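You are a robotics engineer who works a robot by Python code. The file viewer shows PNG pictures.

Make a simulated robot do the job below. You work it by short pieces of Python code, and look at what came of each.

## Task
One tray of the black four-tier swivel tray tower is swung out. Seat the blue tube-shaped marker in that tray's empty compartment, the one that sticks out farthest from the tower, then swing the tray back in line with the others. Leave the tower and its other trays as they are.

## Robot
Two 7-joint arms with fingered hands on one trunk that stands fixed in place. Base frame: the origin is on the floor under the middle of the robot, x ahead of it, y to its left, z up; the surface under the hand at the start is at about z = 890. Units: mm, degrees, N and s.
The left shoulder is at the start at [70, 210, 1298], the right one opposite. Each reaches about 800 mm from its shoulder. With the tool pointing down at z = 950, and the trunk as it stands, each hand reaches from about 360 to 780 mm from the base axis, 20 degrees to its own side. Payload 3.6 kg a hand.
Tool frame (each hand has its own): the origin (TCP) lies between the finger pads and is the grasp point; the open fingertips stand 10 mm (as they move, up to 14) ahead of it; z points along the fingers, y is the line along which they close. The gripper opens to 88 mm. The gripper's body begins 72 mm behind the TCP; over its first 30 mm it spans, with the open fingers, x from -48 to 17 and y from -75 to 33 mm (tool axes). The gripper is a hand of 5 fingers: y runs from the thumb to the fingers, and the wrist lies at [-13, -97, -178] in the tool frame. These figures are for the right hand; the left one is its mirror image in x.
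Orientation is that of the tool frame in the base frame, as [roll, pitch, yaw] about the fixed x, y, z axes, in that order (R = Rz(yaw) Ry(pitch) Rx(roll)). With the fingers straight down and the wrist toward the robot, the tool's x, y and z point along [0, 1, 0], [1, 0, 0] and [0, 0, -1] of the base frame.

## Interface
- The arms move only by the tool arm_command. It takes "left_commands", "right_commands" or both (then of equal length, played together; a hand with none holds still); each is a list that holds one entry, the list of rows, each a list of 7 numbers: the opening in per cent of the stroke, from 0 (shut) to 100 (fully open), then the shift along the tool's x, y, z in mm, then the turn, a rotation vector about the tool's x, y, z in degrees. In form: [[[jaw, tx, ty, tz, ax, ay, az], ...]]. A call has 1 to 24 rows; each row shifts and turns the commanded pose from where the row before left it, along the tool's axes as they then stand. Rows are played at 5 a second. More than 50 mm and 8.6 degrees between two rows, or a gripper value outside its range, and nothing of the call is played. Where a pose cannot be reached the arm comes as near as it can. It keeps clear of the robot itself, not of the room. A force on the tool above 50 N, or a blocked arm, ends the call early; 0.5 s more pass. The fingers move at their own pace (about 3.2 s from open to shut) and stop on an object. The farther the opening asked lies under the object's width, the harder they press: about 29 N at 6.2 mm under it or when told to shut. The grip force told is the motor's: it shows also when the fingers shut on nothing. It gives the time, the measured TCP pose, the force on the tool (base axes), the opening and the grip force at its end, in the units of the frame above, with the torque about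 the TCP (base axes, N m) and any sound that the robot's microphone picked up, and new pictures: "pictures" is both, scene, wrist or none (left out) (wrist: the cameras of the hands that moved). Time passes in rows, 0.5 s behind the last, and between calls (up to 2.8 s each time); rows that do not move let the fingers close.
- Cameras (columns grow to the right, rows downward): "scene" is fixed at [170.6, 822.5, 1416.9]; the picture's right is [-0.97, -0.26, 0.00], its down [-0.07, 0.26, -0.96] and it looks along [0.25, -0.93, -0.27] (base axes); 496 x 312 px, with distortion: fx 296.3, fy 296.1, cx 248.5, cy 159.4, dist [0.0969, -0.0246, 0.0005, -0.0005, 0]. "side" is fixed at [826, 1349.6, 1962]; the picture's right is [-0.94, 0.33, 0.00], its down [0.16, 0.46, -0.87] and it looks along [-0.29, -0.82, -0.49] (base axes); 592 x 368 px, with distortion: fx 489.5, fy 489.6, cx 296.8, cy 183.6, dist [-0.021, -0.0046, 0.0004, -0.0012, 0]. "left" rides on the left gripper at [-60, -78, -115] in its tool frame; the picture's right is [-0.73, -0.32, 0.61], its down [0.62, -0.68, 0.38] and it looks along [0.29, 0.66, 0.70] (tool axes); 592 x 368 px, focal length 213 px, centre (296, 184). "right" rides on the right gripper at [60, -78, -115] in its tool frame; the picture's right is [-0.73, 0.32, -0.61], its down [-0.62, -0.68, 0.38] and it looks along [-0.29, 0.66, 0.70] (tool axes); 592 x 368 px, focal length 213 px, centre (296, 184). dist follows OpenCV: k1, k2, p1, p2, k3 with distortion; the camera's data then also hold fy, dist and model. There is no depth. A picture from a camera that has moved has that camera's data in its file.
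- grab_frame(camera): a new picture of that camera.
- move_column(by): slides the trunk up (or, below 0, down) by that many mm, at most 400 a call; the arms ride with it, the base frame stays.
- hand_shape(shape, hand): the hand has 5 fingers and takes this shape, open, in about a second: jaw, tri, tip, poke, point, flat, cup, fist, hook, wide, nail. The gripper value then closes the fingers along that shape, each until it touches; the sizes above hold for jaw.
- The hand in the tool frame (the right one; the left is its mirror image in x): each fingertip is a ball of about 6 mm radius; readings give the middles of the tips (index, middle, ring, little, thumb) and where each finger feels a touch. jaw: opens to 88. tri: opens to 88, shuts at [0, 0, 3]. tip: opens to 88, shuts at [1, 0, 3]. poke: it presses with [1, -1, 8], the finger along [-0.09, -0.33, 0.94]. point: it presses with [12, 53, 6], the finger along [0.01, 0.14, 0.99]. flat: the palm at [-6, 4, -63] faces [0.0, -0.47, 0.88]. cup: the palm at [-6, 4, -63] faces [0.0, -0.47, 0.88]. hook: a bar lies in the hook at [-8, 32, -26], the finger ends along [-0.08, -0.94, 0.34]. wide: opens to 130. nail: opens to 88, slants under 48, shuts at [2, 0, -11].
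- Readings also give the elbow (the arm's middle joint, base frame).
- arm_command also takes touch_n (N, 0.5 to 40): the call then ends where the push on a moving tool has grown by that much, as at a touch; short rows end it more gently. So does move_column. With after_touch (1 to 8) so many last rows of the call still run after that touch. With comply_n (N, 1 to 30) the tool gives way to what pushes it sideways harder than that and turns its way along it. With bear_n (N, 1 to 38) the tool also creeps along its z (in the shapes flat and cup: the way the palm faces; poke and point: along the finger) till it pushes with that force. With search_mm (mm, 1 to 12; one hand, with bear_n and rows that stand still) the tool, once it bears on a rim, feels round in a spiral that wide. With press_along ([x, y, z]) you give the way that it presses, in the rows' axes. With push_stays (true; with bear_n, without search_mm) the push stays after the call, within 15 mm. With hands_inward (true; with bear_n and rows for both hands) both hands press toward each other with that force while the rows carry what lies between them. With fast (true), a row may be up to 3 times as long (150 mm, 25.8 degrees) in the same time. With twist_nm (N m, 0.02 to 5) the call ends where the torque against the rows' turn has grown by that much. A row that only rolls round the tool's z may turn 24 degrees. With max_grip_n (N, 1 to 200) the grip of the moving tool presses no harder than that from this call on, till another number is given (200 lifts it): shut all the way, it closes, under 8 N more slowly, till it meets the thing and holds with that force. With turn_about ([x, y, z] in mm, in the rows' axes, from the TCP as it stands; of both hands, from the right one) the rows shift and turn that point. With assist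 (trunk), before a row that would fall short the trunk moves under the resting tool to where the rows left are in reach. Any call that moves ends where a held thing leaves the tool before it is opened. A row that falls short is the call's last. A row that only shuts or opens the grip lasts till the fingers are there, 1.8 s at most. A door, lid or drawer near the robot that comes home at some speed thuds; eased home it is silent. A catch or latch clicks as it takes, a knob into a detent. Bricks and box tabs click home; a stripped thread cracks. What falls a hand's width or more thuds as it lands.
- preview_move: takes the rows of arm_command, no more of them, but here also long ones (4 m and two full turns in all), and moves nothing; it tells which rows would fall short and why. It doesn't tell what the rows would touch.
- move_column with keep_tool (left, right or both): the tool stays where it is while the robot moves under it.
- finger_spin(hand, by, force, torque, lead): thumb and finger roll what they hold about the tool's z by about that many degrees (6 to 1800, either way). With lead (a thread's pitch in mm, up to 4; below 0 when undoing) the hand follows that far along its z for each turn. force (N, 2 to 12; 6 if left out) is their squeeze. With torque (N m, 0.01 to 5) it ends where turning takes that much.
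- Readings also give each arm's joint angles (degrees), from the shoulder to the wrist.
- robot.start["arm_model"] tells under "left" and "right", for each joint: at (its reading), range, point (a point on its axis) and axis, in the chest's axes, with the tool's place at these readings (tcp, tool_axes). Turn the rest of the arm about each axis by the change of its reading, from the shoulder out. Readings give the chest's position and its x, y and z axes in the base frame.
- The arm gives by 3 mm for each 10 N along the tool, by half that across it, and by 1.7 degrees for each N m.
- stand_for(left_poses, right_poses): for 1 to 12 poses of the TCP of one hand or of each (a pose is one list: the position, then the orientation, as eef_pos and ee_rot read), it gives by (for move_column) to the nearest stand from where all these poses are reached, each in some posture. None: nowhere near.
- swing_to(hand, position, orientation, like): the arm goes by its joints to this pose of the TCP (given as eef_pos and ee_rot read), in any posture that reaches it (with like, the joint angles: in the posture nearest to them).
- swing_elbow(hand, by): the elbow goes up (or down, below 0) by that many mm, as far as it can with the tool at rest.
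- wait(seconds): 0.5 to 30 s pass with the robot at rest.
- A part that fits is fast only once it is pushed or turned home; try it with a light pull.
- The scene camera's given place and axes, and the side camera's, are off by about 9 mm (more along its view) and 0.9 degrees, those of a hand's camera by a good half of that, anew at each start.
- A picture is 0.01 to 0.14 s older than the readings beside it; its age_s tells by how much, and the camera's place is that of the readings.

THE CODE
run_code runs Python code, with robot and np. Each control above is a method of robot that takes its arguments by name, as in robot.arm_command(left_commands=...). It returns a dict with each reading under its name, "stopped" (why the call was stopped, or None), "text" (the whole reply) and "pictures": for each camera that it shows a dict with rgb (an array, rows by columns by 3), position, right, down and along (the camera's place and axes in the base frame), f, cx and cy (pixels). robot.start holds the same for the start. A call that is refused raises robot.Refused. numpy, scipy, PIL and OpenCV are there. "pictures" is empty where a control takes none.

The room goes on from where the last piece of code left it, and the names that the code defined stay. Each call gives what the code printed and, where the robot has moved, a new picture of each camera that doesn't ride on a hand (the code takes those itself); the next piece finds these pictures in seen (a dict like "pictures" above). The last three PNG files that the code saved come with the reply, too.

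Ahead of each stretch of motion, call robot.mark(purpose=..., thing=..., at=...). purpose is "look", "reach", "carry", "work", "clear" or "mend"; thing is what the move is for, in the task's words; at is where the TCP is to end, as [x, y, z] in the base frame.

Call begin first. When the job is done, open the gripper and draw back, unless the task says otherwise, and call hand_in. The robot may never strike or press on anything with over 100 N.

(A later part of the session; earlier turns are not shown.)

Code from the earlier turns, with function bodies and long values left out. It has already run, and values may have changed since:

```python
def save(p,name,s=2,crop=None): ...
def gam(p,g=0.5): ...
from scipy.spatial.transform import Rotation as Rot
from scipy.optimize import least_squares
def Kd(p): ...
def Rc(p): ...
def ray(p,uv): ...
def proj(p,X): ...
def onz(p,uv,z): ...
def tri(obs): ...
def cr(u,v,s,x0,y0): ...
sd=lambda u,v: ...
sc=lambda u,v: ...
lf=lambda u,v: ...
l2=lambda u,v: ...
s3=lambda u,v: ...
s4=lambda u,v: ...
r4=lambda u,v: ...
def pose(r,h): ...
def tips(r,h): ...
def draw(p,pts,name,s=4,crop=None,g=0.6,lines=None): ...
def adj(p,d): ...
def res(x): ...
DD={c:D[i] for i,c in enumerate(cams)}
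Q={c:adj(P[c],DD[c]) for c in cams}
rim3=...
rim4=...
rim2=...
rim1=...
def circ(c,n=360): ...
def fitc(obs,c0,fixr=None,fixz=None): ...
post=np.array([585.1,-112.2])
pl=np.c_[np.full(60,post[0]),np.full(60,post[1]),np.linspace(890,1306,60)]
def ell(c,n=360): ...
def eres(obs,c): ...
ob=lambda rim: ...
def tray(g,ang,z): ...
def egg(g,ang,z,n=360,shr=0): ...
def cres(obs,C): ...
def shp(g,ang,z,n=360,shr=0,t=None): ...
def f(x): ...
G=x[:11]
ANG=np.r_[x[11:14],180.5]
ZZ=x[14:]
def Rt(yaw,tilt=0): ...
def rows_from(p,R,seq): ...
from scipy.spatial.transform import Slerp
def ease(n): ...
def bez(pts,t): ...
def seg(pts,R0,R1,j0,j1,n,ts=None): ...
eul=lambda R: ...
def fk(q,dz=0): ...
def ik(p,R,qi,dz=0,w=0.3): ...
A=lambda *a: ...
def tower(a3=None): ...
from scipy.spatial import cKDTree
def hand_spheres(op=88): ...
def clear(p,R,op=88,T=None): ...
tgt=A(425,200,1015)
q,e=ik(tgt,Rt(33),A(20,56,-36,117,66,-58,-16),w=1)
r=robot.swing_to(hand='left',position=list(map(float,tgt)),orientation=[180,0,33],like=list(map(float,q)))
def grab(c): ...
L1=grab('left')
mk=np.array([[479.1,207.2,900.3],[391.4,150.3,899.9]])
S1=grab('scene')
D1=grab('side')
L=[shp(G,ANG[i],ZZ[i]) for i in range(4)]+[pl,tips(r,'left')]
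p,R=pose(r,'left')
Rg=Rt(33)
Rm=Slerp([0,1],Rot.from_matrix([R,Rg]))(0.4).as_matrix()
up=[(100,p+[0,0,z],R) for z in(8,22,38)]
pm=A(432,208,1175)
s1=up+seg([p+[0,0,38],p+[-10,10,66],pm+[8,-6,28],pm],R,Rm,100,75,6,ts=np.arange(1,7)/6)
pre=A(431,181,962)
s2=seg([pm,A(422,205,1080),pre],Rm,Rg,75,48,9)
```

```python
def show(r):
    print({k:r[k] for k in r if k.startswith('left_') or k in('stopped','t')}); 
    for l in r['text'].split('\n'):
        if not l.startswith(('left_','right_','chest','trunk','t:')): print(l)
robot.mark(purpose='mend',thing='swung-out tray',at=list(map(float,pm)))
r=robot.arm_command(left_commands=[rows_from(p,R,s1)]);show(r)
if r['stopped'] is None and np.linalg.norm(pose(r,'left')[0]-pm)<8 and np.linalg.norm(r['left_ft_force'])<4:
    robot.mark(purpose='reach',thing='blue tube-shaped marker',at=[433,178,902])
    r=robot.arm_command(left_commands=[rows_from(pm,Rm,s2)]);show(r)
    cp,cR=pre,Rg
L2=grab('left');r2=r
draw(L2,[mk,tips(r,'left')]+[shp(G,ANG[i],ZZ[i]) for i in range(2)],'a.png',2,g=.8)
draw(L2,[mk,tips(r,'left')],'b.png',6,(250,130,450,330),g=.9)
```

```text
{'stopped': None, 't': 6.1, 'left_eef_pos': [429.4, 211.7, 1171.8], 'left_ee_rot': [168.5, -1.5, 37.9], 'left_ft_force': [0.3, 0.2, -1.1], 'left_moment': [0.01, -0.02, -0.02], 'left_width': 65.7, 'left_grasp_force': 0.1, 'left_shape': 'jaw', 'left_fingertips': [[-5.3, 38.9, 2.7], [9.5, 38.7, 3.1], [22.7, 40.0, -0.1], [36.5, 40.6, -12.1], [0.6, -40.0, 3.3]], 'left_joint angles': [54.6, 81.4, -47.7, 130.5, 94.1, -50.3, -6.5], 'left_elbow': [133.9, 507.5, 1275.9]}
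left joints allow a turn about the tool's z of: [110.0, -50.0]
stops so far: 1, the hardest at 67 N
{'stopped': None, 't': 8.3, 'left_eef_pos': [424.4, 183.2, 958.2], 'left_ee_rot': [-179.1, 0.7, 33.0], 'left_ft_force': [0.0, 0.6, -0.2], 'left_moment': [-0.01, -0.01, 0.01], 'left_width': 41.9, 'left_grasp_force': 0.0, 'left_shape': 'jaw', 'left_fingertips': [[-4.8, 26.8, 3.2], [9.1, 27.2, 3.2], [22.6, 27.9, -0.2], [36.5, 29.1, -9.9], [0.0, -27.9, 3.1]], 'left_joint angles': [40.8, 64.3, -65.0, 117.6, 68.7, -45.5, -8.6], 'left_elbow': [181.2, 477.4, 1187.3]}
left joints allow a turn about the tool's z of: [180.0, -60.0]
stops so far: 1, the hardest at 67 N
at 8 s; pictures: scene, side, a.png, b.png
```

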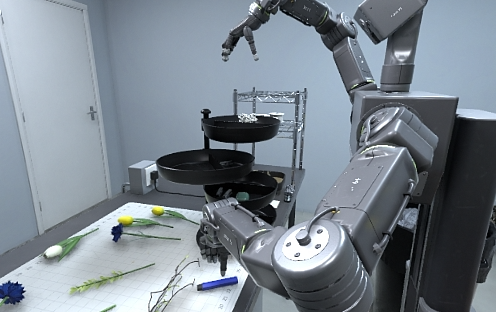

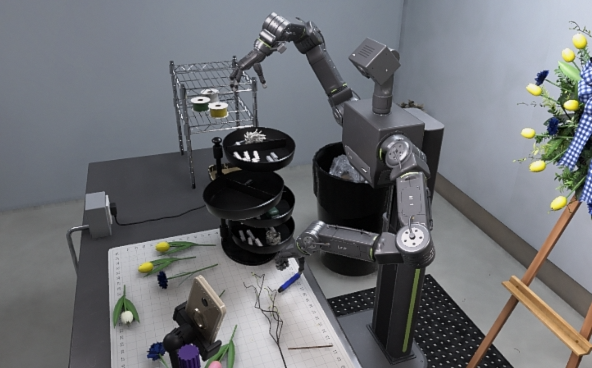

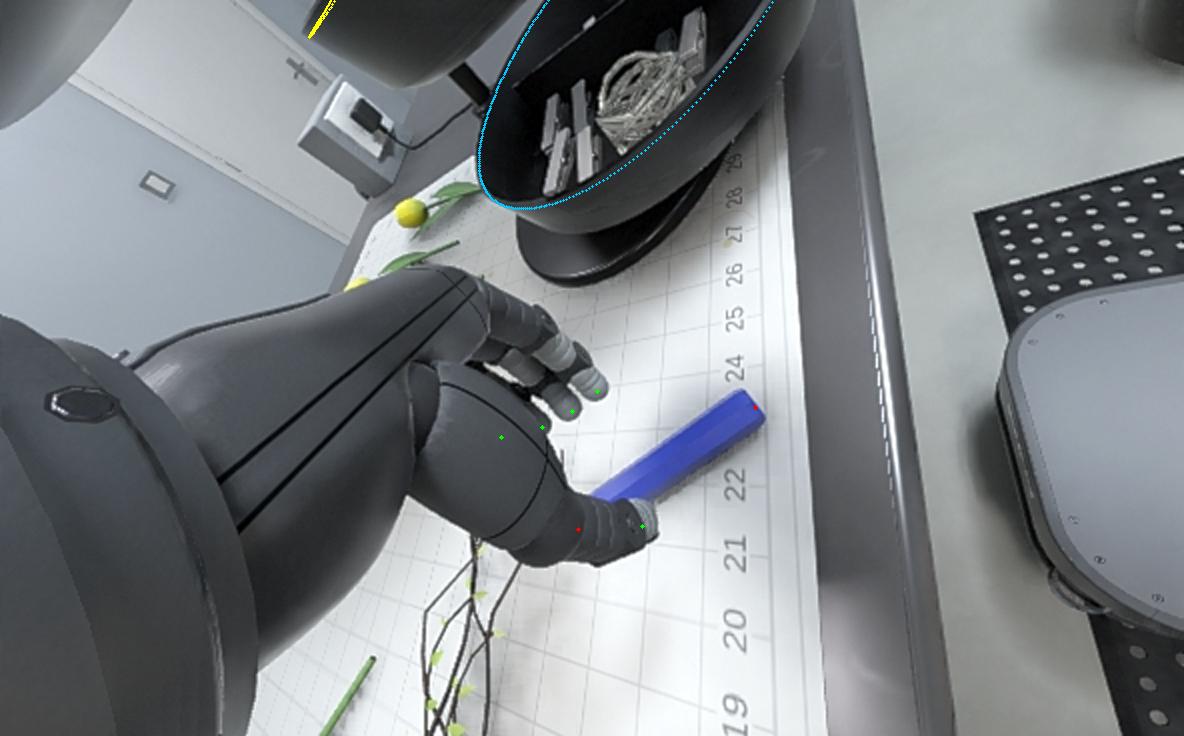

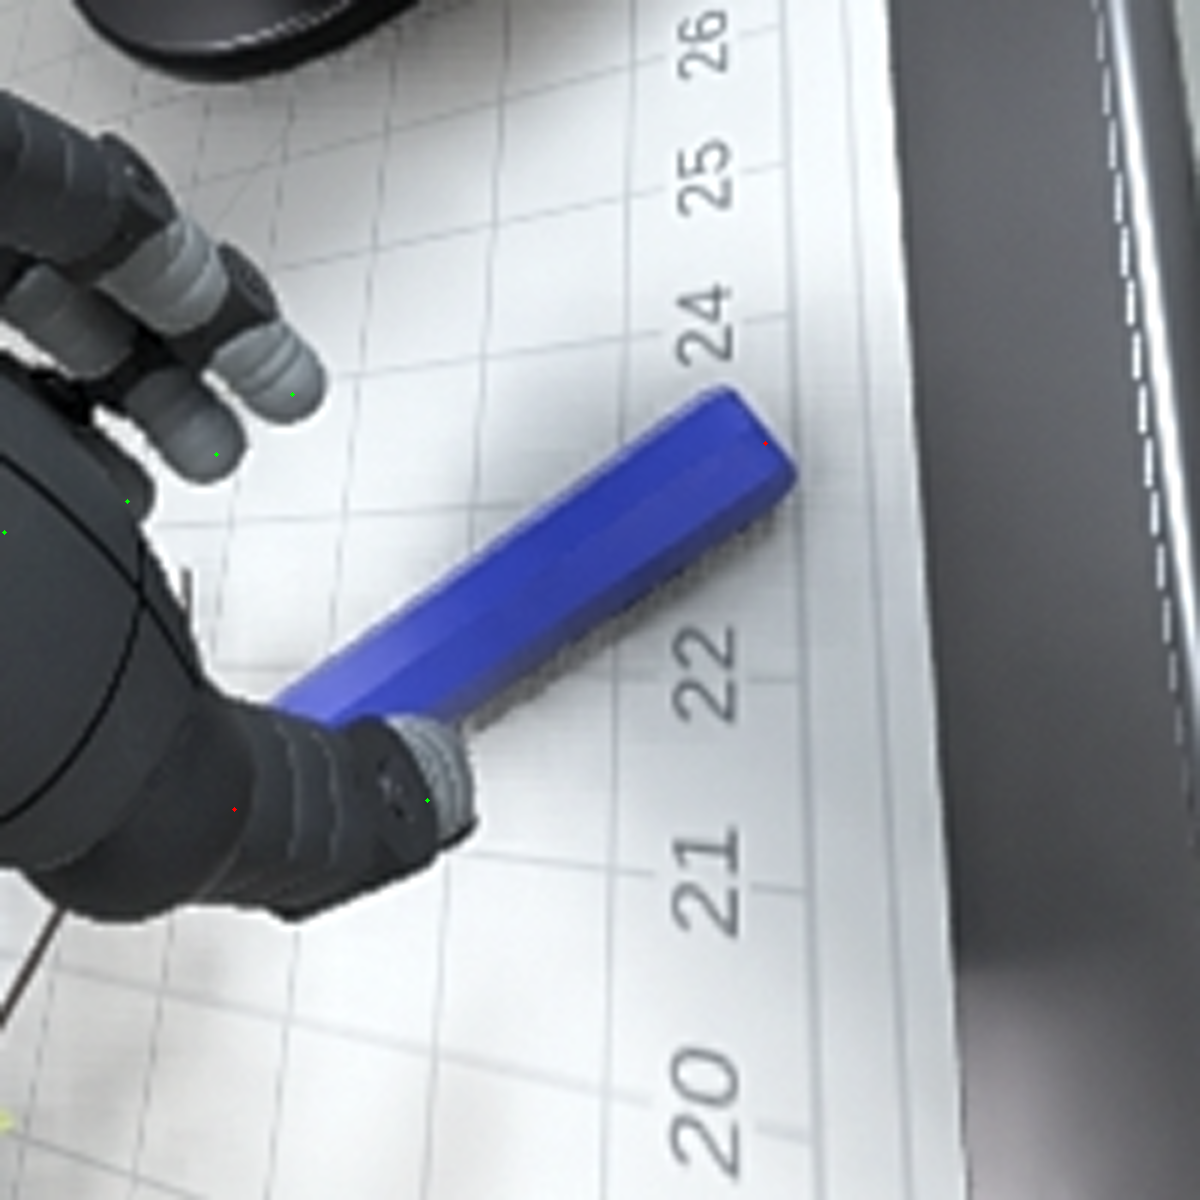

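```python
c6=lambda u,v:cr(u,v,6,250,130)
def plane(p,a,b):
    n=np.cross(ray(p,a),ray(p,b));return n/np.linalg.norm(n)
n1=plane(L2,c6(272,703),c6(712,390));n2=plane(L2,c6(470,722),c6(785,497))
print(n1,n2,L2['position'])
for z in(898,900,902):
    nm=n1+n2;nm/=np.linalg.norm(nm)
    d=np.cross(nm,[0,0,1]);d/=np.linalg.norm(d)
    X=A(435,179,z);h=A(nm[0],nm[1],0);X=X-h*((X-L2['position'])@nm)/(h@nm)
    print(z,X,np.degrees(np.arctan2(d[1],d[0])),abs((X-L2['position'])@n1)*2)
print('end',tri([(L2,c6(757,441)),(Q['left'],lf(494,1146)),(Q['scene'],sc(585,1110)),(Q['side'],sd(775,1045))]))
print('24',tri([(L2,c6(707,324)),(Q['left'],lf(515,1108)),(L1,l2(1155,697))]))
print('26',tri([(L2,c6(703,45)),(Q['left'],lf(622,1057)),(L1,l2(1134,567))]))
print('twig',tri([(L2,c6(187,569)),(Q['left'],lf(303,983))]))
```

```text
[-0.5  0.7 -0.5] [-0.5  0.8 -0.4] [ 336.   214.8 1077.5]
898 [436.2 177.2 898. ] 33.70528988005119 19.66458586386741
900 [435.6 178.  900. ] 33.70528988005119 19.465783796208104
902 [435.1 178.9 902. ] 33.70528988005119 19.266981728548714
end (array([391.6, 150.3, 900.2]), [array([0.9, 0.3]), array([0.3, 0.4]), array([-0.2, -0.3]), array([-0.2,  0.1])])
24 (array([402.7, 128.6, 894.4]), [array([-1.,  1.]), array([0.2, 0.1]), array([ 1.1, -0.5])])
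26 (array([402.8,  73.6, 893.7]), [array([-0.1,  0. ]), array([-0.1, -0.1]), array([0.5, 0.1])])
twig (array([503.6, 166. , 894.9]), [array([-0.5,  1.2]), array([ 0.7, -0.1])])
at 8 s; pictures: none, as the robot has not moved
```

```python
p,R=pose(r,'left');Rg=Rt(33.5);gp=A(432.5,176,903)
s=seg([p,gp+[0,0,25],gp],R,Rg,48,42,5)
s+=[(0,gp,Rg),(0,gp,Rg)]
robot.mark(purpose='reach',thing='blue tube-shaped marker',at=list(map(float,gp)))
r=robot.arm_command(left_commands=[rows_from(p,R,s)],max_grip_n=12);show(r)
L3=grab('left');r3=r
draw(L3,[mk,tips(r,'left')],'a.png',4,(200,100,500,340),g=.9)
```

```text
{'stopped': None, 't': 11.7, 'left_eef_pos': [431.3, 177.4, 904.9], 'left_ee_rot': [179.7, 0.2, 33.4], 'left_ft_force': [-0.2, 0.4, 0.7], 'left_mean force': [0.05, 0.0, 0.34], 'left_moment': [0.04, -0.01, -0.01], 'left_width': 12.2, 'left_grasp_force': 12.6, 'left_shape': 'jaw', 'left_fingertips': [[-4.8, 12.3, 4.6], [9.2, 12.6, 2.6], [23.1, 11.1, 0.6], [36.0, 7.5, -9.9], [-1.6, -13.8, 2.3]], 'left_touch': [[-5.2, 8.8, 4.7], [8.3, 6.9, 4.1], [23.3, 6.0, 1.2], None, [-1.2, -9.8, 2.6]], 'left_joint angles': [36.4, 59.3, -67.2, 109.6, 64.7, -38.9, -11.8], 'left_elbow': [187.1, 458.5, 1164.9]}
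left joints allow a turn about the tool's z of: [180.0, -70.0]
stops so far: 1, the hardest at 67 N
at 12 s; pictures: scene, side, a.png
```

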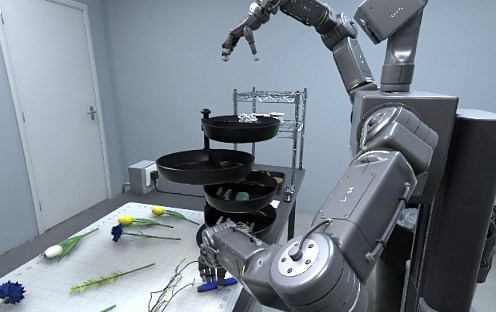

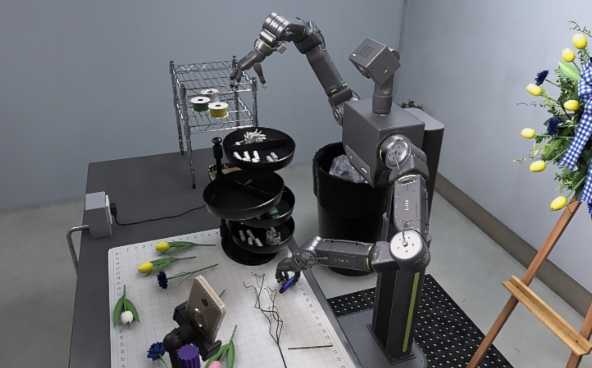

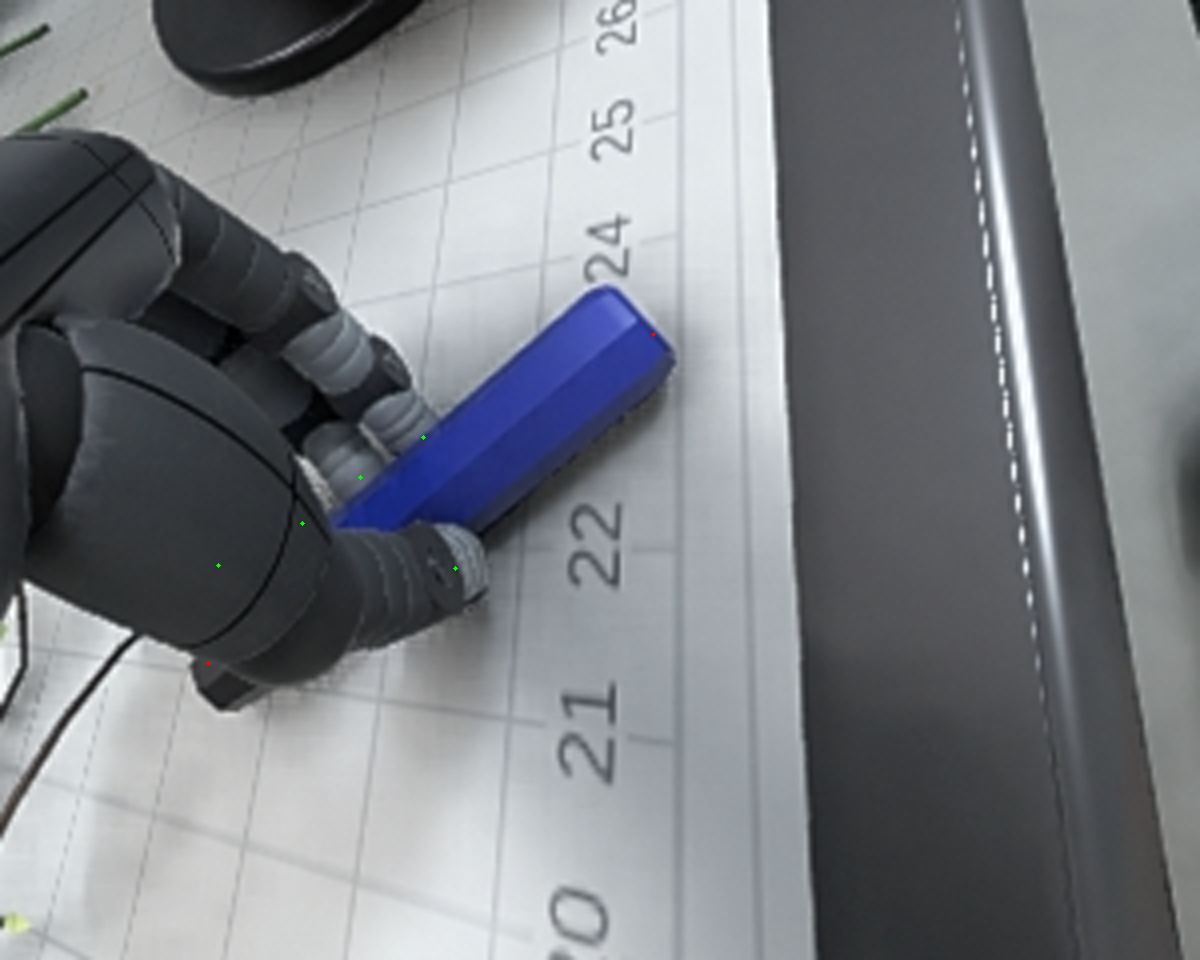

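```python
def divider(a,z):
    u=A(np.cos(np.radians(a)),np.sin(np.radians(a)));return np.vstack([np.c_[G[:2]+np.outer(np.linspace(20,240,60),u),np.full(60,z-dz)] for dz in(5,20,38)])
TW=cKDTree(np.vstack([tower(),divider(125,1183)]))
def mclear(p,R): return (TW.query(p+np.c_[np.linspace(-48,57,12),np.zeros(12),np.full(12,3)]@R.T)[0]-10).min()
out=[]
for yaw in(5,15,25,33):
    best=max(((min(clear(A(x,y,1154),Rt(yaw),32)[0],mclear(A(x,y,1154),Rt(yaw))+8),x,y) for x in range(555,620,3) for y in range(10,80,3)))
    x,y=best[1:];print(yaw,best,clear(A(x,y,1154),Rt(yaw),32),mclear(A(x,y,1154),Rt(yaw)))
p,R=pose(r,'left')
Rp=Rt(10);pp=A(584,45,1154);ab=pp+[0,0,62]
s=seg([p,p+[0,5,130],A(415,225,1200),A(440,190,1290),A(560,70,1250),ab],R,Rp,0,0,20)
for j,a,B in s: print(a,clear(a,B,14),round(mclear(a,B)))
rows=rows_from(p,R,s);print(np.abs(np.array(rows)).max(0),np.linalg.norm(np.array(rows)[:,1:4],axis=1))
print(robot.preview_move(left_commands=[rows_from(p,R,s+[(0,pp,Rp)])])['text'])
```

```text
5 (np.float64(33.119305537728444), 558, 67) (np.float64(33.119305537728444), 16) 25.500733549785245
15 (np.float64(30.668003659923805), 558, 64) (np.float64(32.343243012117654), 20) 22.668003659923805
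25 (np.float64(26.403450468601516), 558, 64) (np.float64(27.596721555907962), 24) 18.403450468601516
33 (np.float64(20.29137846741547), 555, 70) (np.float64(20.64164648018489), 24) 12.29137846741547
[431.2 178.4 923.8] (np.float64(88.08290377135714), 1) 104
[430.8 180.2 947.7] (np.float64(88.43629777408852), 1) 101
[430.2 182.9 976. ] (np.float64(86.65233511302556), 20) 102
[ 429.5  186.1 1008.1] (np.float64(77.3074552166547), 20) 113
[ 429.3  189.3 1042.7] (np.float64(71.66644600178547), 20) 116
[ 430.   191.6 1078.4] (np.float64(66.8255314295536), 20) 108
[ 432.2  192.1 1113.7] (np.float64(57.33714092488431), 6) 93
[ 436.7  190.1 1146.9] (np.float64(47.54171073364266), 9) 81
[ 443.8  184.8 1176.5] (np.float64(42.39865916527602), 9) 67
[ 453.8  176.1 1201.4] (np.float64(46.60513545379379), 8) 56
[ 466.7  163.9 1220.7] (np.float64(43.29377439379836), 8) 49
[ 482.   148.8 1234.2] (np.float64(45.36187664655785), 8) 46
[ 499.1  131.6 1241.9] (np.float64(44.24879303869759), 1) 47
[ 516.8  113.6 1244.6] (np.float64(33.84573818034304), 1) 41
[ 534.    96.1 1243.2] (np.float64(28.348670324572147), 1) 29
[ 549.7   80.1 1238.9] (np.float64(24.618201470239804), 2) 21
[ 562.8   66.7 1233.1] (np.float64(23.82227137765271), 2) 17
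[ 572.9   56.4 1226.8] (np.float64(25.654176831722715), 2) 18
[ 579.8   49.3 1220.9] (np.float64(28.62475144201222), 2) 21
[ 584.   45. 1216.] (np.float64(28.529127019515734), 3) 24
[ 0.  11.7 22.5 35.7  0.   0.   1.5] [18.9 24.  28.5 32.2 34.7 35.8 35.3 33.6 30.9 28.2 26.2 25.4 25.4 25.4
 24.6 22.7 19.6 15.7 11.6  7.7]
every row is in reach
left fingertips at the last pose, as now bent (base frame): [[582.0, 32.0, 1148.0], [596.0, 34.0, 1149.0], [610.0, 38.0, 1152.0], [622.0, 43.0, 1162.0], [582.0, 58.0, 1150.0]]
at 12 s; pictures: scene, side
```

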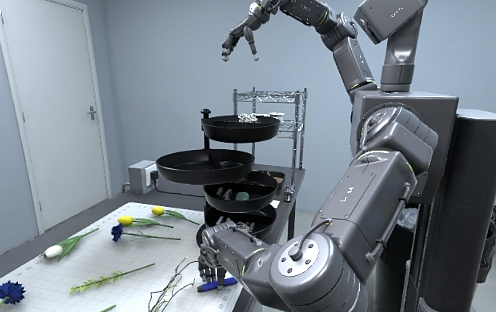

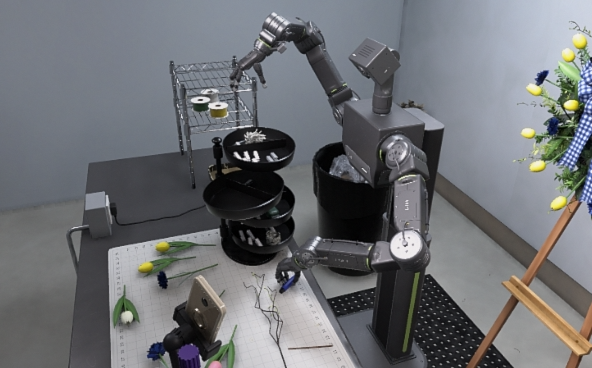

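```python
Rp=Rt(8);pp=A(563,66,1154);ab=A(563,67,1192)
s=seg([p,p+[0,5,130],A(415,225,1200),A(450,195,1285),A(560,85,1250),ab],R,Rp,0,0,19)
cl=min(min(clear(a,B,14)[0],mclear(a,B)) for j,a,B in s);print(cl)
rows=rows_from(p,R,s);pv=robot.preview_move(left_commands=[rows])['text'];print(pv)
if cl>20 and 'every row' in pv:
    robot.mark(purpose='carry',thing='blue tube-shaped marker',at=list(map(float,pp)))
    r=robot.arm_command(left_commands=[rows]);show(r)
    L4=grab('left');r4_=r
    draw(L4,[tips(r,'left')]+[shp(G,ANG[i],ZZ[i]) for i in (2,3)],'a.png',2,g=.6)
    draw(grab('side'),[tips(r,'left'),shp(G,ANG[2],ZZ[2])],'b.png',6,(170,100,340,270))
    draw(grab('scene'),[tips(r,'left'),shp(G,ANG[2],ZZ[2])],'c.png',6,(130,70,310,240))
```

```text
27.999408834649117
every row is in reach
left fingertips at the last pose, as now bent (base frame): [[561.0, 54.0, 1186.0], [575.0, 56.0, 1187.0], [588.0, 59.0, 1190.0], [601.0, 64.0, 1200.0], [561.0, 80.0, 1188.0]]
{'stopped': None, 't': 16.5, 'left_eef_pos': [564.3, 65.4, 1190.8], 'left_ee_rot': [-179.7, 0.2, 8.3], 'left_ft_force': [0.7, 0.1, -0.8], 'left_moment': [0.01, -0.01, 0.01], 'left_width': 11.6, 'left_grasp_force': 12.1, 'left_shape': 'jaw', 'left_fingertips': [[-4.8, 12.3, 4.6], [8.9, 11.9, 3.6], [22.9, 10.7, 1.4], [36.0, 7.5, -9.9], [0.9, -13.9, 2.1]], 'left_touch': [[-5.2, 8.6, 4.0], [9.4, 7.7, 4.2], [22.1, 7.0, 0.9], None, [1.0, -11.5, 2.8]], 'left_joint angles': [91.5, 32.9, -80.7, 79.9, 110.6, -70.0, -36.5], 'left_elbow': [343.8, 350.3, 1308.9]}
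left joints allow a turn about the tool's z of: [30.0, -150.0]
stops so far: 1, the hardest at 67 N
at 17 s; pictures: scene, side, a.png, b.png, c.png
```

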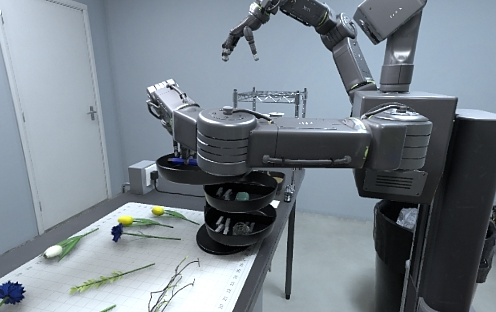

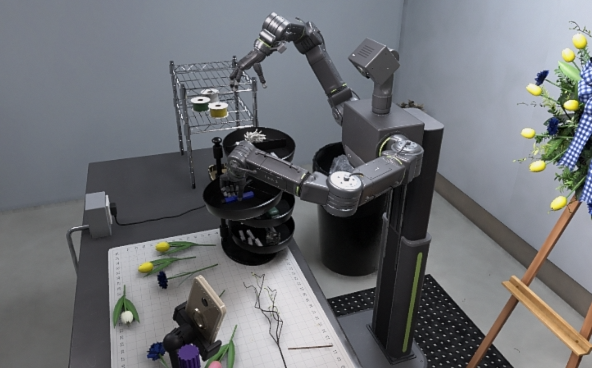

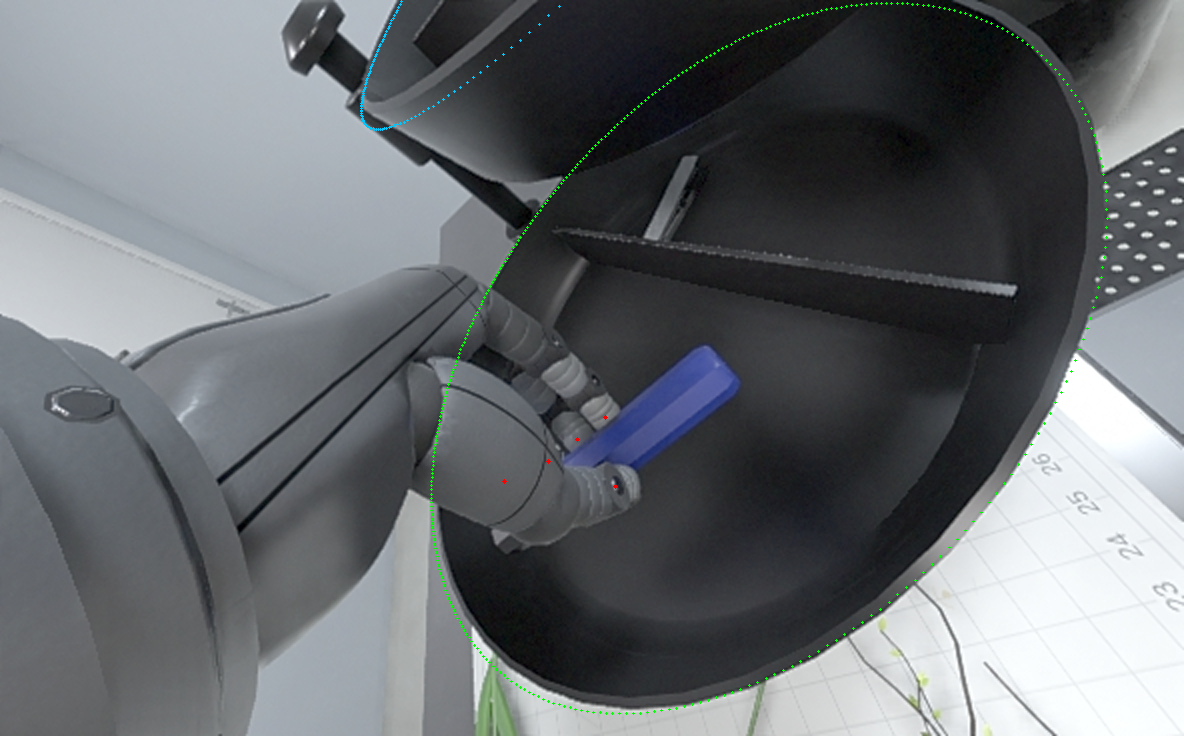

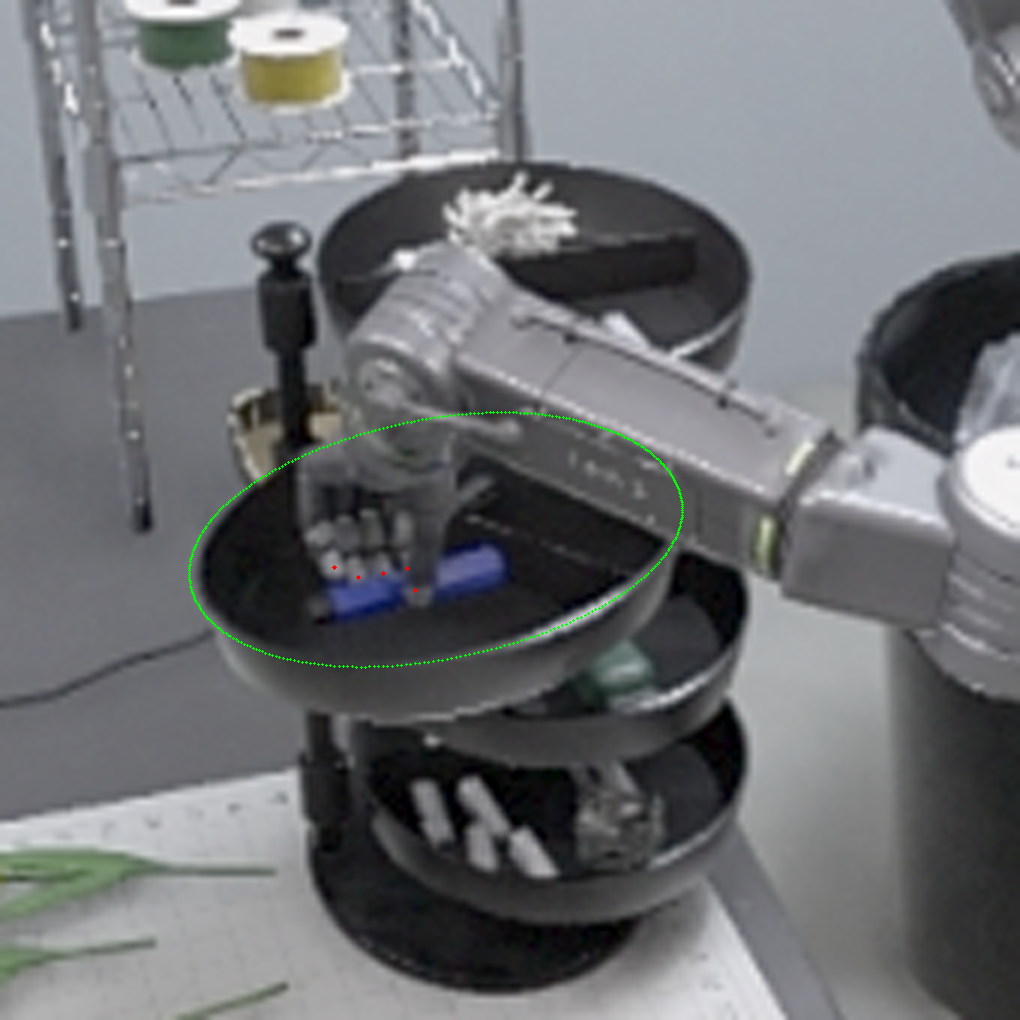

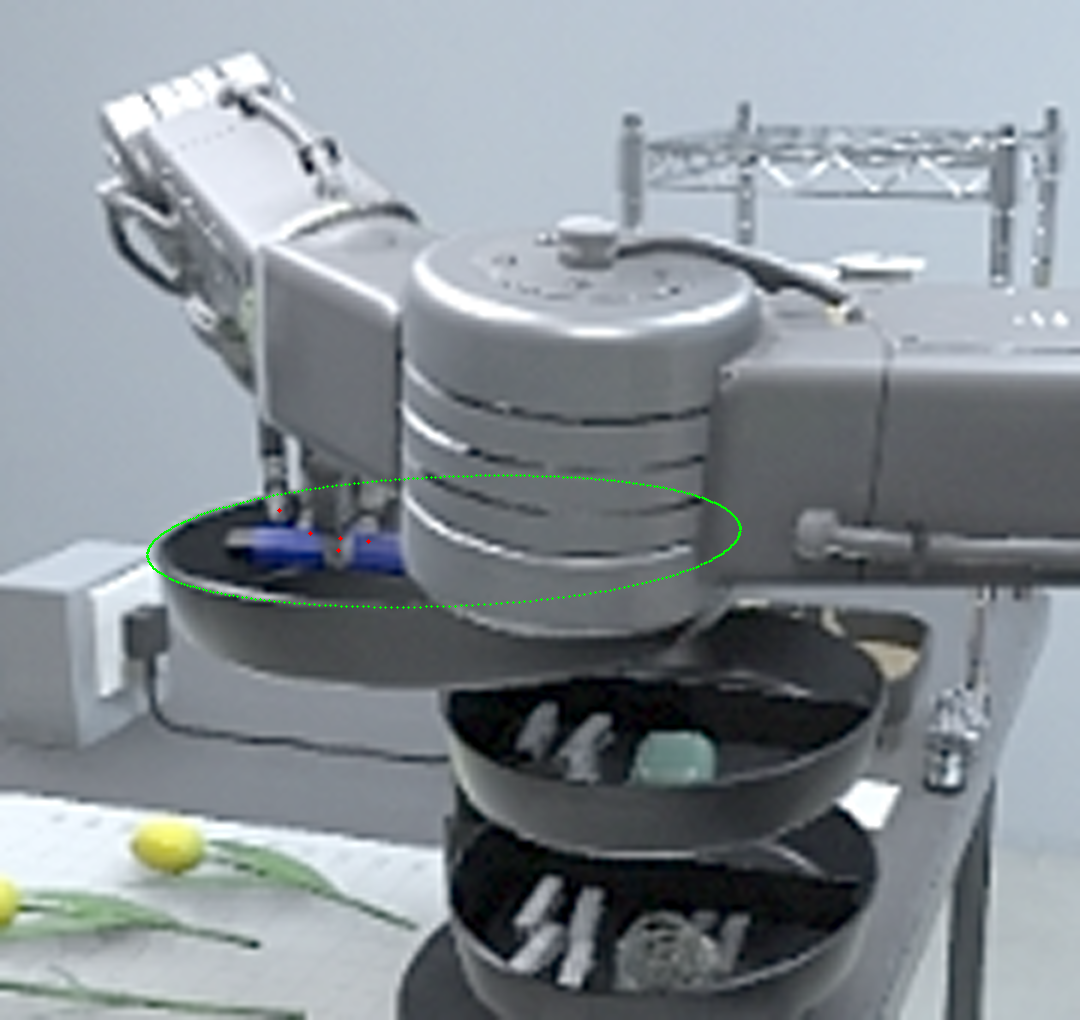

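```python
p,R=pose(r,'left')
zs=[1185,1180,1175,1170,1165,1161,1158,1155,1152.5,1150,1147.5,1145,1142.5]
s=[(0,A(p[0]-min(1,i/4)*1.5,p[1],z),R) for i,z in enumerate(zs)]
robot.mark(purpose='carry',thing='blue tube-shaped marker',at=[563,65,1152])
r=robot.arm_command(left_commands=[rows_from(p,R,s)],touch_n=2.5);show(r)
L5=grab('left');r5=r
draw(L5,[tips(r,'left')]+[shp(G,ANG[i],ZZ[i]) for i in (2,3)],'a.png',2,g=.6)
draw(grab('side'),[tips(r,'left'),shp(G,ANG[2],ZZ[2])],'b.png',6,(170,100,340,270))
```

```text
{'stopped': "stopped in row 11 (left hand): the force on the tool changed by as much as was asked; the commanded pose now lies on the row's line, as far along as the tool got", 't': 19.2, 'left_eef_pos': [563.6, 65.9, 1154.4], 'left_ee_rot': [-179.7, 0.2, 8.3], 'left_ft_force': [0.7, -0.4, 1.9], 'left_moment': [0.03, -0.01, 0.03], 'left_width': 10.9, 'left_grasp_force': 12.1, 'left_shape': 'jaw', 'left_fingertips': [[-5.1, 11.2, 2.5], [10.6, 12.1, 4.8], [23.5, 10.7, 0.4], [36.0, 7.5, -9.9], [0.8, -15.6, 2.8]], 'left_touch': [[-5.2, 7.7, 3.8], [10.4, 6.8, 4.3], [23.3, 5.9, 1.5], None, [0.9, -10.8, 3.3]], 'left_joint angles': [89.0, 33.7, -83.2, 81.2, 109.8, -66.2, -37.8], 'left_elbow': [343.5, 356.1, 1295.9]}
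left joints allow a turn about the tool's z of: [30.0, -160.0]
stops so far: 1, the hardest at 67 N
stopped in row 11 (left hand): the force on the tool changed by as much as was asked; the commanded pose now lies on the row's line, as far along as the tool got
at 19 s; pictures: scene, side, a.png, b.png
```

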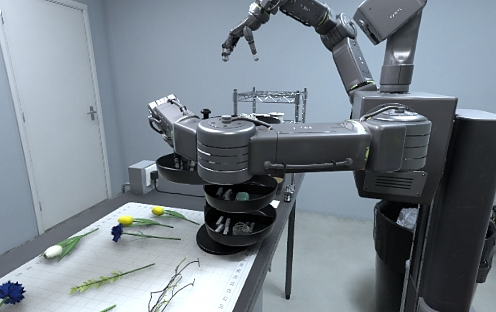

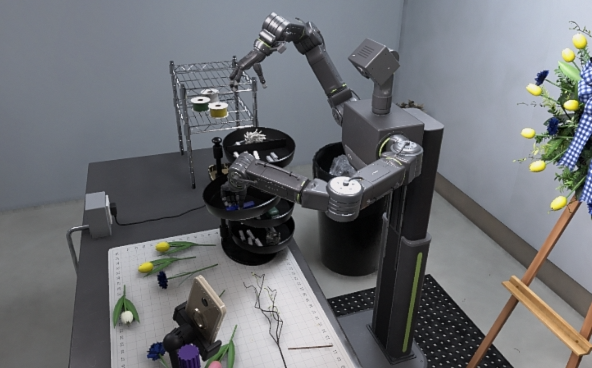

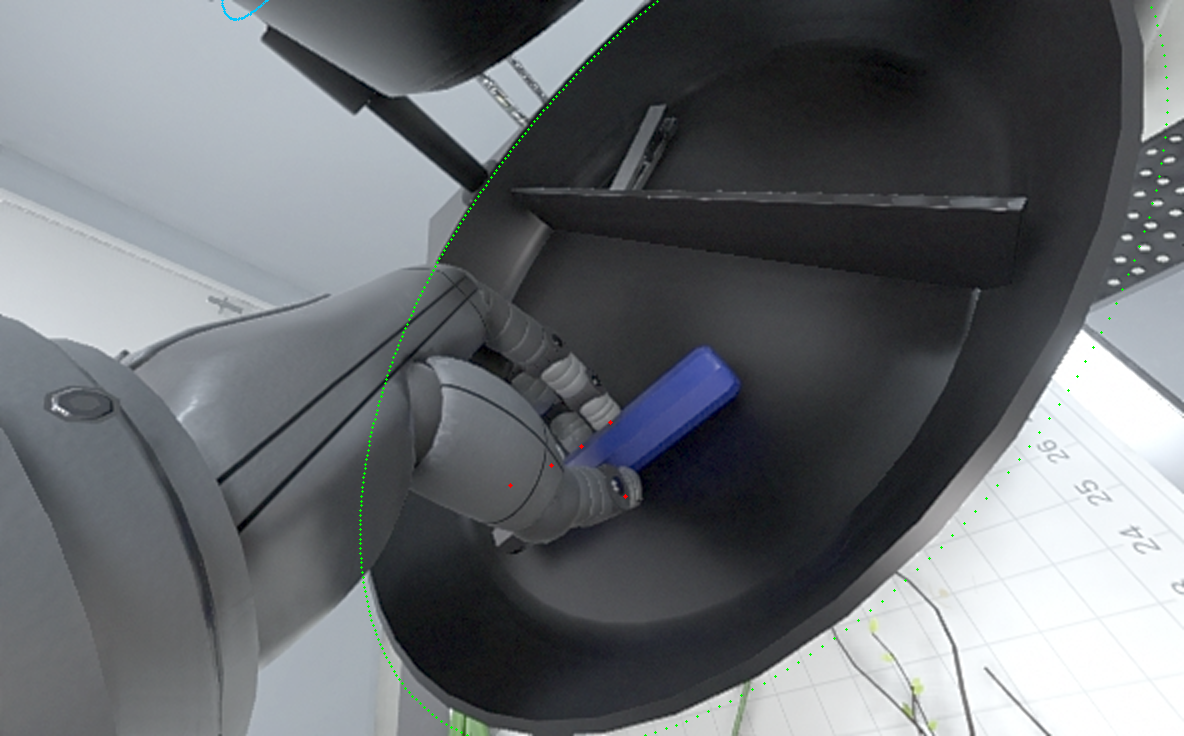

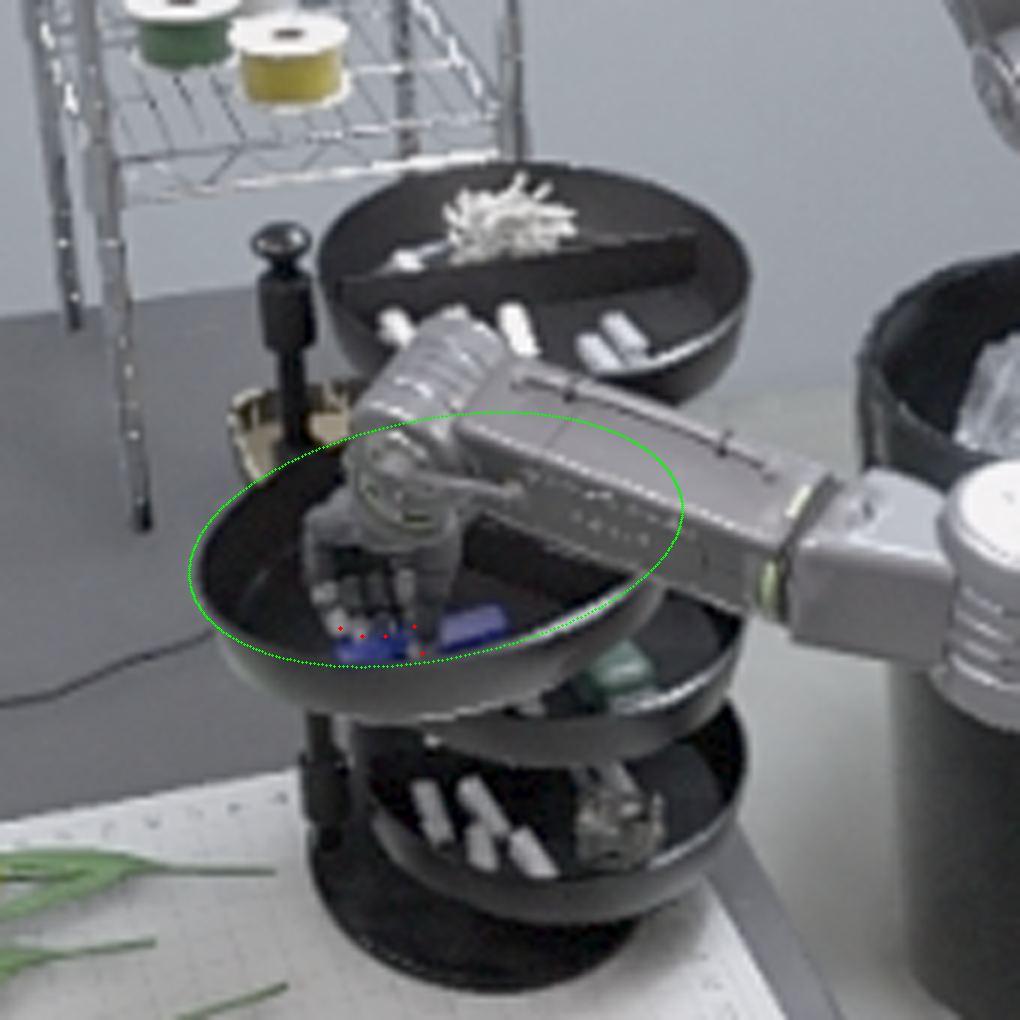

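```python
rim3x=[(L4,[l2(*a) for a in [(1106,200),(1098,290),(1080,355),(1040,425),(1000,487),(950,552),(850,635),(760,684),(690,704),(630,709),(550,695),(490,657),(450,590),(438,530),(490,275),(520,232),(1090,110),(1040,35)]]),
(L5,[l2(*a) for a in [(1143,130),(1125,220),(1090,315),(1040,398),(980,482),(900,570),(830,630),(750,680),(660,718),(560,733),(480,712),(420,670),(380,610),(370,575),(440,258),(500,160),(560,90),(650,3)]])]
def f(x):
    g=x[:11];An=[x[11],x[12],x[13],180.5];r=[cres(ob(rim)+(rim3x if i==2 else []),shp(g,An[i],x[14+i],1440)) for i,rim in enumerate((rim1,rim2,rim3,rim4))]
    return np.r_[np.concatenate(r),(g[:2]-post)/.7]
x0=np.r_[G,ANG[:3],ZZ]
s_=least_squares(lambda d:f(x0+d-100),np.full(18,100.),loss='soft_l1',diff_step=1e-3);x=x0+s_.x-100;print(x,np.sqrt(np.mean(s_.fun**2)))
G=x[:11];ANG=np.r_[x[11:14],180.5];ZZ=x[14:]
d1=tri([(L4,l2(1017,290)),(L5,l2(1025,203)),(Q['left'],lf(570,833))]);d0=tri([(L4,l2(553,230)),(L5,l2(513,190)),(L1,cr(478,268,4,200,0)),(Q['scene'],sc(412,345))]);print(d0,d1)
print('div angle',np.degrees(np.arctan2(*(d1[0]-d0[0])[1::-1])),np.degrees(np.arctan2(*(d1[0][:2]-G[:2])[::-1])))
TW=cKDTree(np.vstack([tower(),divider(125,1183)]))
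tc=np.radians(82);IDX=A(-5,6,3)
def push_pose(ang,gap=0,z=1169):
    k=np.clip((ang-ANG[2])/(181-ANG[2]),0,1)
    R=Rt(12+6*k,28+22*k)
    c=shp(G,ang,z,t=A(tc-.01,tc,tc+.01),shr=2);tg=c[2]-c[0];n=A(-tg[1],tg[0],0);n/=np.linalg.norm(n)
    return c[1]+n*(6.5+gap)-R@IDX,R,n
q=np.array(r['left_joint angles'])
for ang in np.linspace(ANG[2],181,6):
    a,B,n=push_pose(ang);q,e=ik(a,B,q,w=1)
    oth=cKDTree(np.vstack([shp(G,ANG[i],ZZ[i]-dz,120,sh) for i in(1,3) for dz,sh in((0,0),(22,5),(45,11))]))
    print(round(ang),a,n,q,round(e,1),clear(a,B,0,cKDTree(tower(ang))),clear(a,B,0,oth))
p,R=pose(r,'left')
ps,Rs,n=push_pose(ANG[2],14)
s=[(34,p,R)]+seg([p,p+[0,0,75],A(575,85,1250),ps+n*22+[0,0,75],ps+n*14+[0,0,10],ps],R,Rs,34,34,13)
s=[(j if i<5 else max(0,34-(i-4)*7),a,B) for i,(j,a,B) in enumerate(s)]
for j,a,B in s: print(j,a,clear(a,B,j*.88))
s_rel=s
print(robot.preview_move(left_commands=[rows_from(p,R,s+[(0,)+push_pose(a)[:2] for a in np.linspace(ANG[2],181,8)])])['text'])
```

```text
[ 585.5 -112.1  129.8   27.8  118.4  145.    -0.8   -0.4   -0.3   -0.2
   -0.1  182.2  182.4  125.9  966.5 1074.9 1181.5 1283.8] 1.7836211842758138
(array([ 568. ,  -88.2, 1173.8]), [array([ 0.4, -0.1]), array([-0.8,  0.7]), array([-0.1, -0.2]), array([0.2, 0.1])]) (array([ 449.5,   80.4, 1182.3]), [array([-0.1,  3.7]), array([ 9.1, -0.7]), array([ 1.6, -1.9])])
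div angle 125.12009178726049 125.23417540739246
126 [ 645.3  117.8 1168.8] [0.7 0.7 0. ] [ 75.6  32.2 -62.7  55.  126.9 -67.  -68.1] 0.0 (np.float64(5.624890500963234), 0) (np.float64(141.9605406403404), 1)
137 [ 601.6  124.5 1168.3] [0.5 0.8 0. ] [ 65.1  41.3 -53.6  74.3 124.3 -61.2 -62. ] 0.0 (np.float64(5.701969079083728), 0) (np.float64(117.87049611939307), 1)
148 [ 557.4  122.7 1167.8] [0.4 0.9 0. ] [ 52.4  46.3 -42.5  89.5 120.9 -56.6 -57. ] 0.0 (np.float64(5.789036485257945), 0) (np.float64(93.39954475844975), 1)
159 [ 514.4  112.5 1167.3] [0.2 1.  0. ] [ 39.   47.8 -31.3 102.5 116.7 -52.3 -52.6] 0.0 (np.float64(5.883110964799618), 0) (np.float64(69.88871567537826), 1)
170 [ 474.2   94.2 1166.8] [0. 1. 0.] [ 26.9  46.5 -22.7 113.7 111.6 -48.  -48.6] 0.0 (np.float64(5.980982289117206), 0) (np.float64(49.42987848885368), 1)
181 [ 438.2   68.6 1166.3] [-0.2  1.   0. ] [ 17.5  43.5 -18.5 123.1 105.3 -43.1 -45.2] 0.0 (np.float64(6.07940331866808), 0) (np.float64(35.5285030912559), 1)
34 [ 563.6   65.9 1154.4] (np.float64(34.738434280608296), 16)
34.0 [ 563.9   66.3 1170.8] (np.float64(34.33128201387962), 3)
34.0 [ 565.7   68.3 1189.1] (np.float64(34.61225844460478), 3)
34.0 [ 570.5   72.9 1206.2] (np.float64(38.722259409973695), 2)
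34.0 [ 579.7   80.6 1219.7] (np.float64(40.77572378139108), 16)
27 [ 593.4   91.1 1227.9] (np.float64(40.62122598596952), 16)
20 [ 610.3  103.3 1229.7] (np.float64(37.00375037225121), 16)
13 [ 627.8  115.  1225.2] (np.float64(32.3860221853547), 16)
6 [ 642.8  124.6 1215.7] (np.float64(28.661203048794064), 0)
0 [ 653.1  130.5 1203.1] (np.float64(22.209352976766706), 0)
0 [ 658.1  132.7 1190.2] (np.float64(19.072318650229377), 0)
0 [ 658.8  132.1 1179.4] (np.float64(17.503028080491507), 0)
0 [ 657.1  130.  1172.3] (np.float64(16.378310140852), 0)
0 [ 655.   127.8 1168.8] (np.float64(15.119724129626018), 0)
every row is in reach
left fingertips at the last pose, as now bent (base frame): [[435.0, 59.0, 1172.0], [450.0, 62.0, 1172.0], [461.0, 70.0, 1174.0], [470.0, 83.0, 1178.0], [436.0, 77.0, 1152.0]]
at 19 s; pictures: scene, side
```

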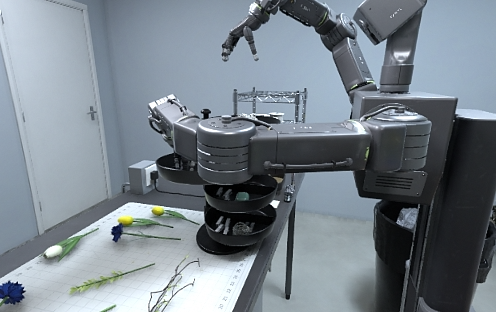

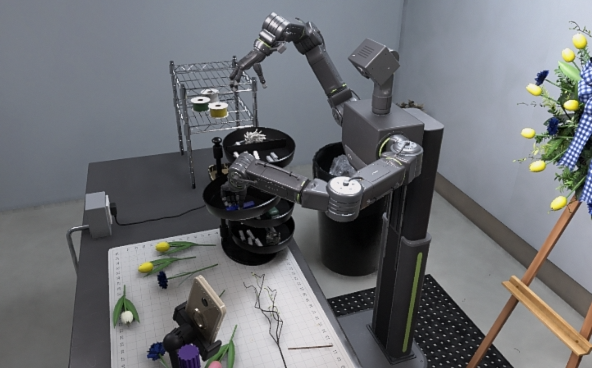

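```python
rows=rows_from(p,R,s_rel)
robot.mark(purpose='clear',thing='blue tube-shaped marker',at=list(map(float,p)))
r=robot.arm_command(left_commands=[rows[:1]]);show(r)
if r['stopped'] is None and r['left_width']>24:
    robot.mark(purpose='reach',thing='swung-out tray',at=list(map(float,ps)))
    r=robot.arm_command(left_commands=[rows[1:]]);show(r)
L6=grab('left');r6=r
draw(L6,[tips(r,'left')]+[shp(G,ANG[i],ZZ[i]) for i in (2,3)],'a.png',2,g=.6)
draw(grab('side'),[tips(r,'left'),shp(G,ANG[2],ZZ[2])],'b.png',6,(170,100,340,270))
draw(grab('right'),[tips(r,'left'),shp(G,ANG[2],ZZ[2])],'c.png',4,(0,50,300,300))
```

```text
{'stopped': None, 't': 20.6, 'left_eef_pos': [564.4, 66.8, 1153.5], 'left_ee_rot': [-179.7, 0.2, 8.3], 'left_ft_force': [0.5, 0.2, 0.4], 'left_mean force': [0.08, -0.5, 0.25], 'left_moment': [-0.02, -0.04, 0.01], 'left_width': 27.5, 'left_grasp_force': 0.2, 'left_shape': 'jaw', 'left_fingertips': [[-4.2, 20.7, 4.0], [10.1, 21.0, 3.3], [23.2, 20.9, 1.6], [36.6, 22.9, -10.5], [-0.2, -21.7, 3.1]], 'left_joint angles': [88.9, 33.7, -83.1, 81.2, 109.8, -66.2, -37.9], 'left_elbow': [341.9, 357.0, 1295.8]}
left joints allow a turn about the tool's z of: [30.0, -160.0]
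stops so far: 1, the hardest at 67 N
{'stopped': None, 't': 23.8, 'left_eef_pos': [654.3, 129.1, 1168.7], 'left_ee_rot': [152.0, -0.2, 11.6], 'left_ft_force': [-0.3, 0.0, -0.7], 'left_moment': [-0.01, 0.01, 0.01], 'left_width': 0.0, 'left_grasp_force': 3.2, 'left_shape': 'jaw', 'left_fingertips': [[-4.8, 3.5, 3.6], [9.8, 2.1, 3.9], [23.3, 3.0, -0.1], [35.4, 4.0, -10.6], [0.2, -4.4, 2.9]], 'left_joint angles': [77.0, 31.5, -64.1, 51.0, 128.9, -68.8, -71.0], 'left_elbow': [342.9, 350.6, 1247.8]}
left joints allow a turn about the tool's z of: [10.0, -170.0]
stops so far: 1, the hardest at 67 N
at 25 s; pictures: scene, side, a.png, b.png, c.png
```

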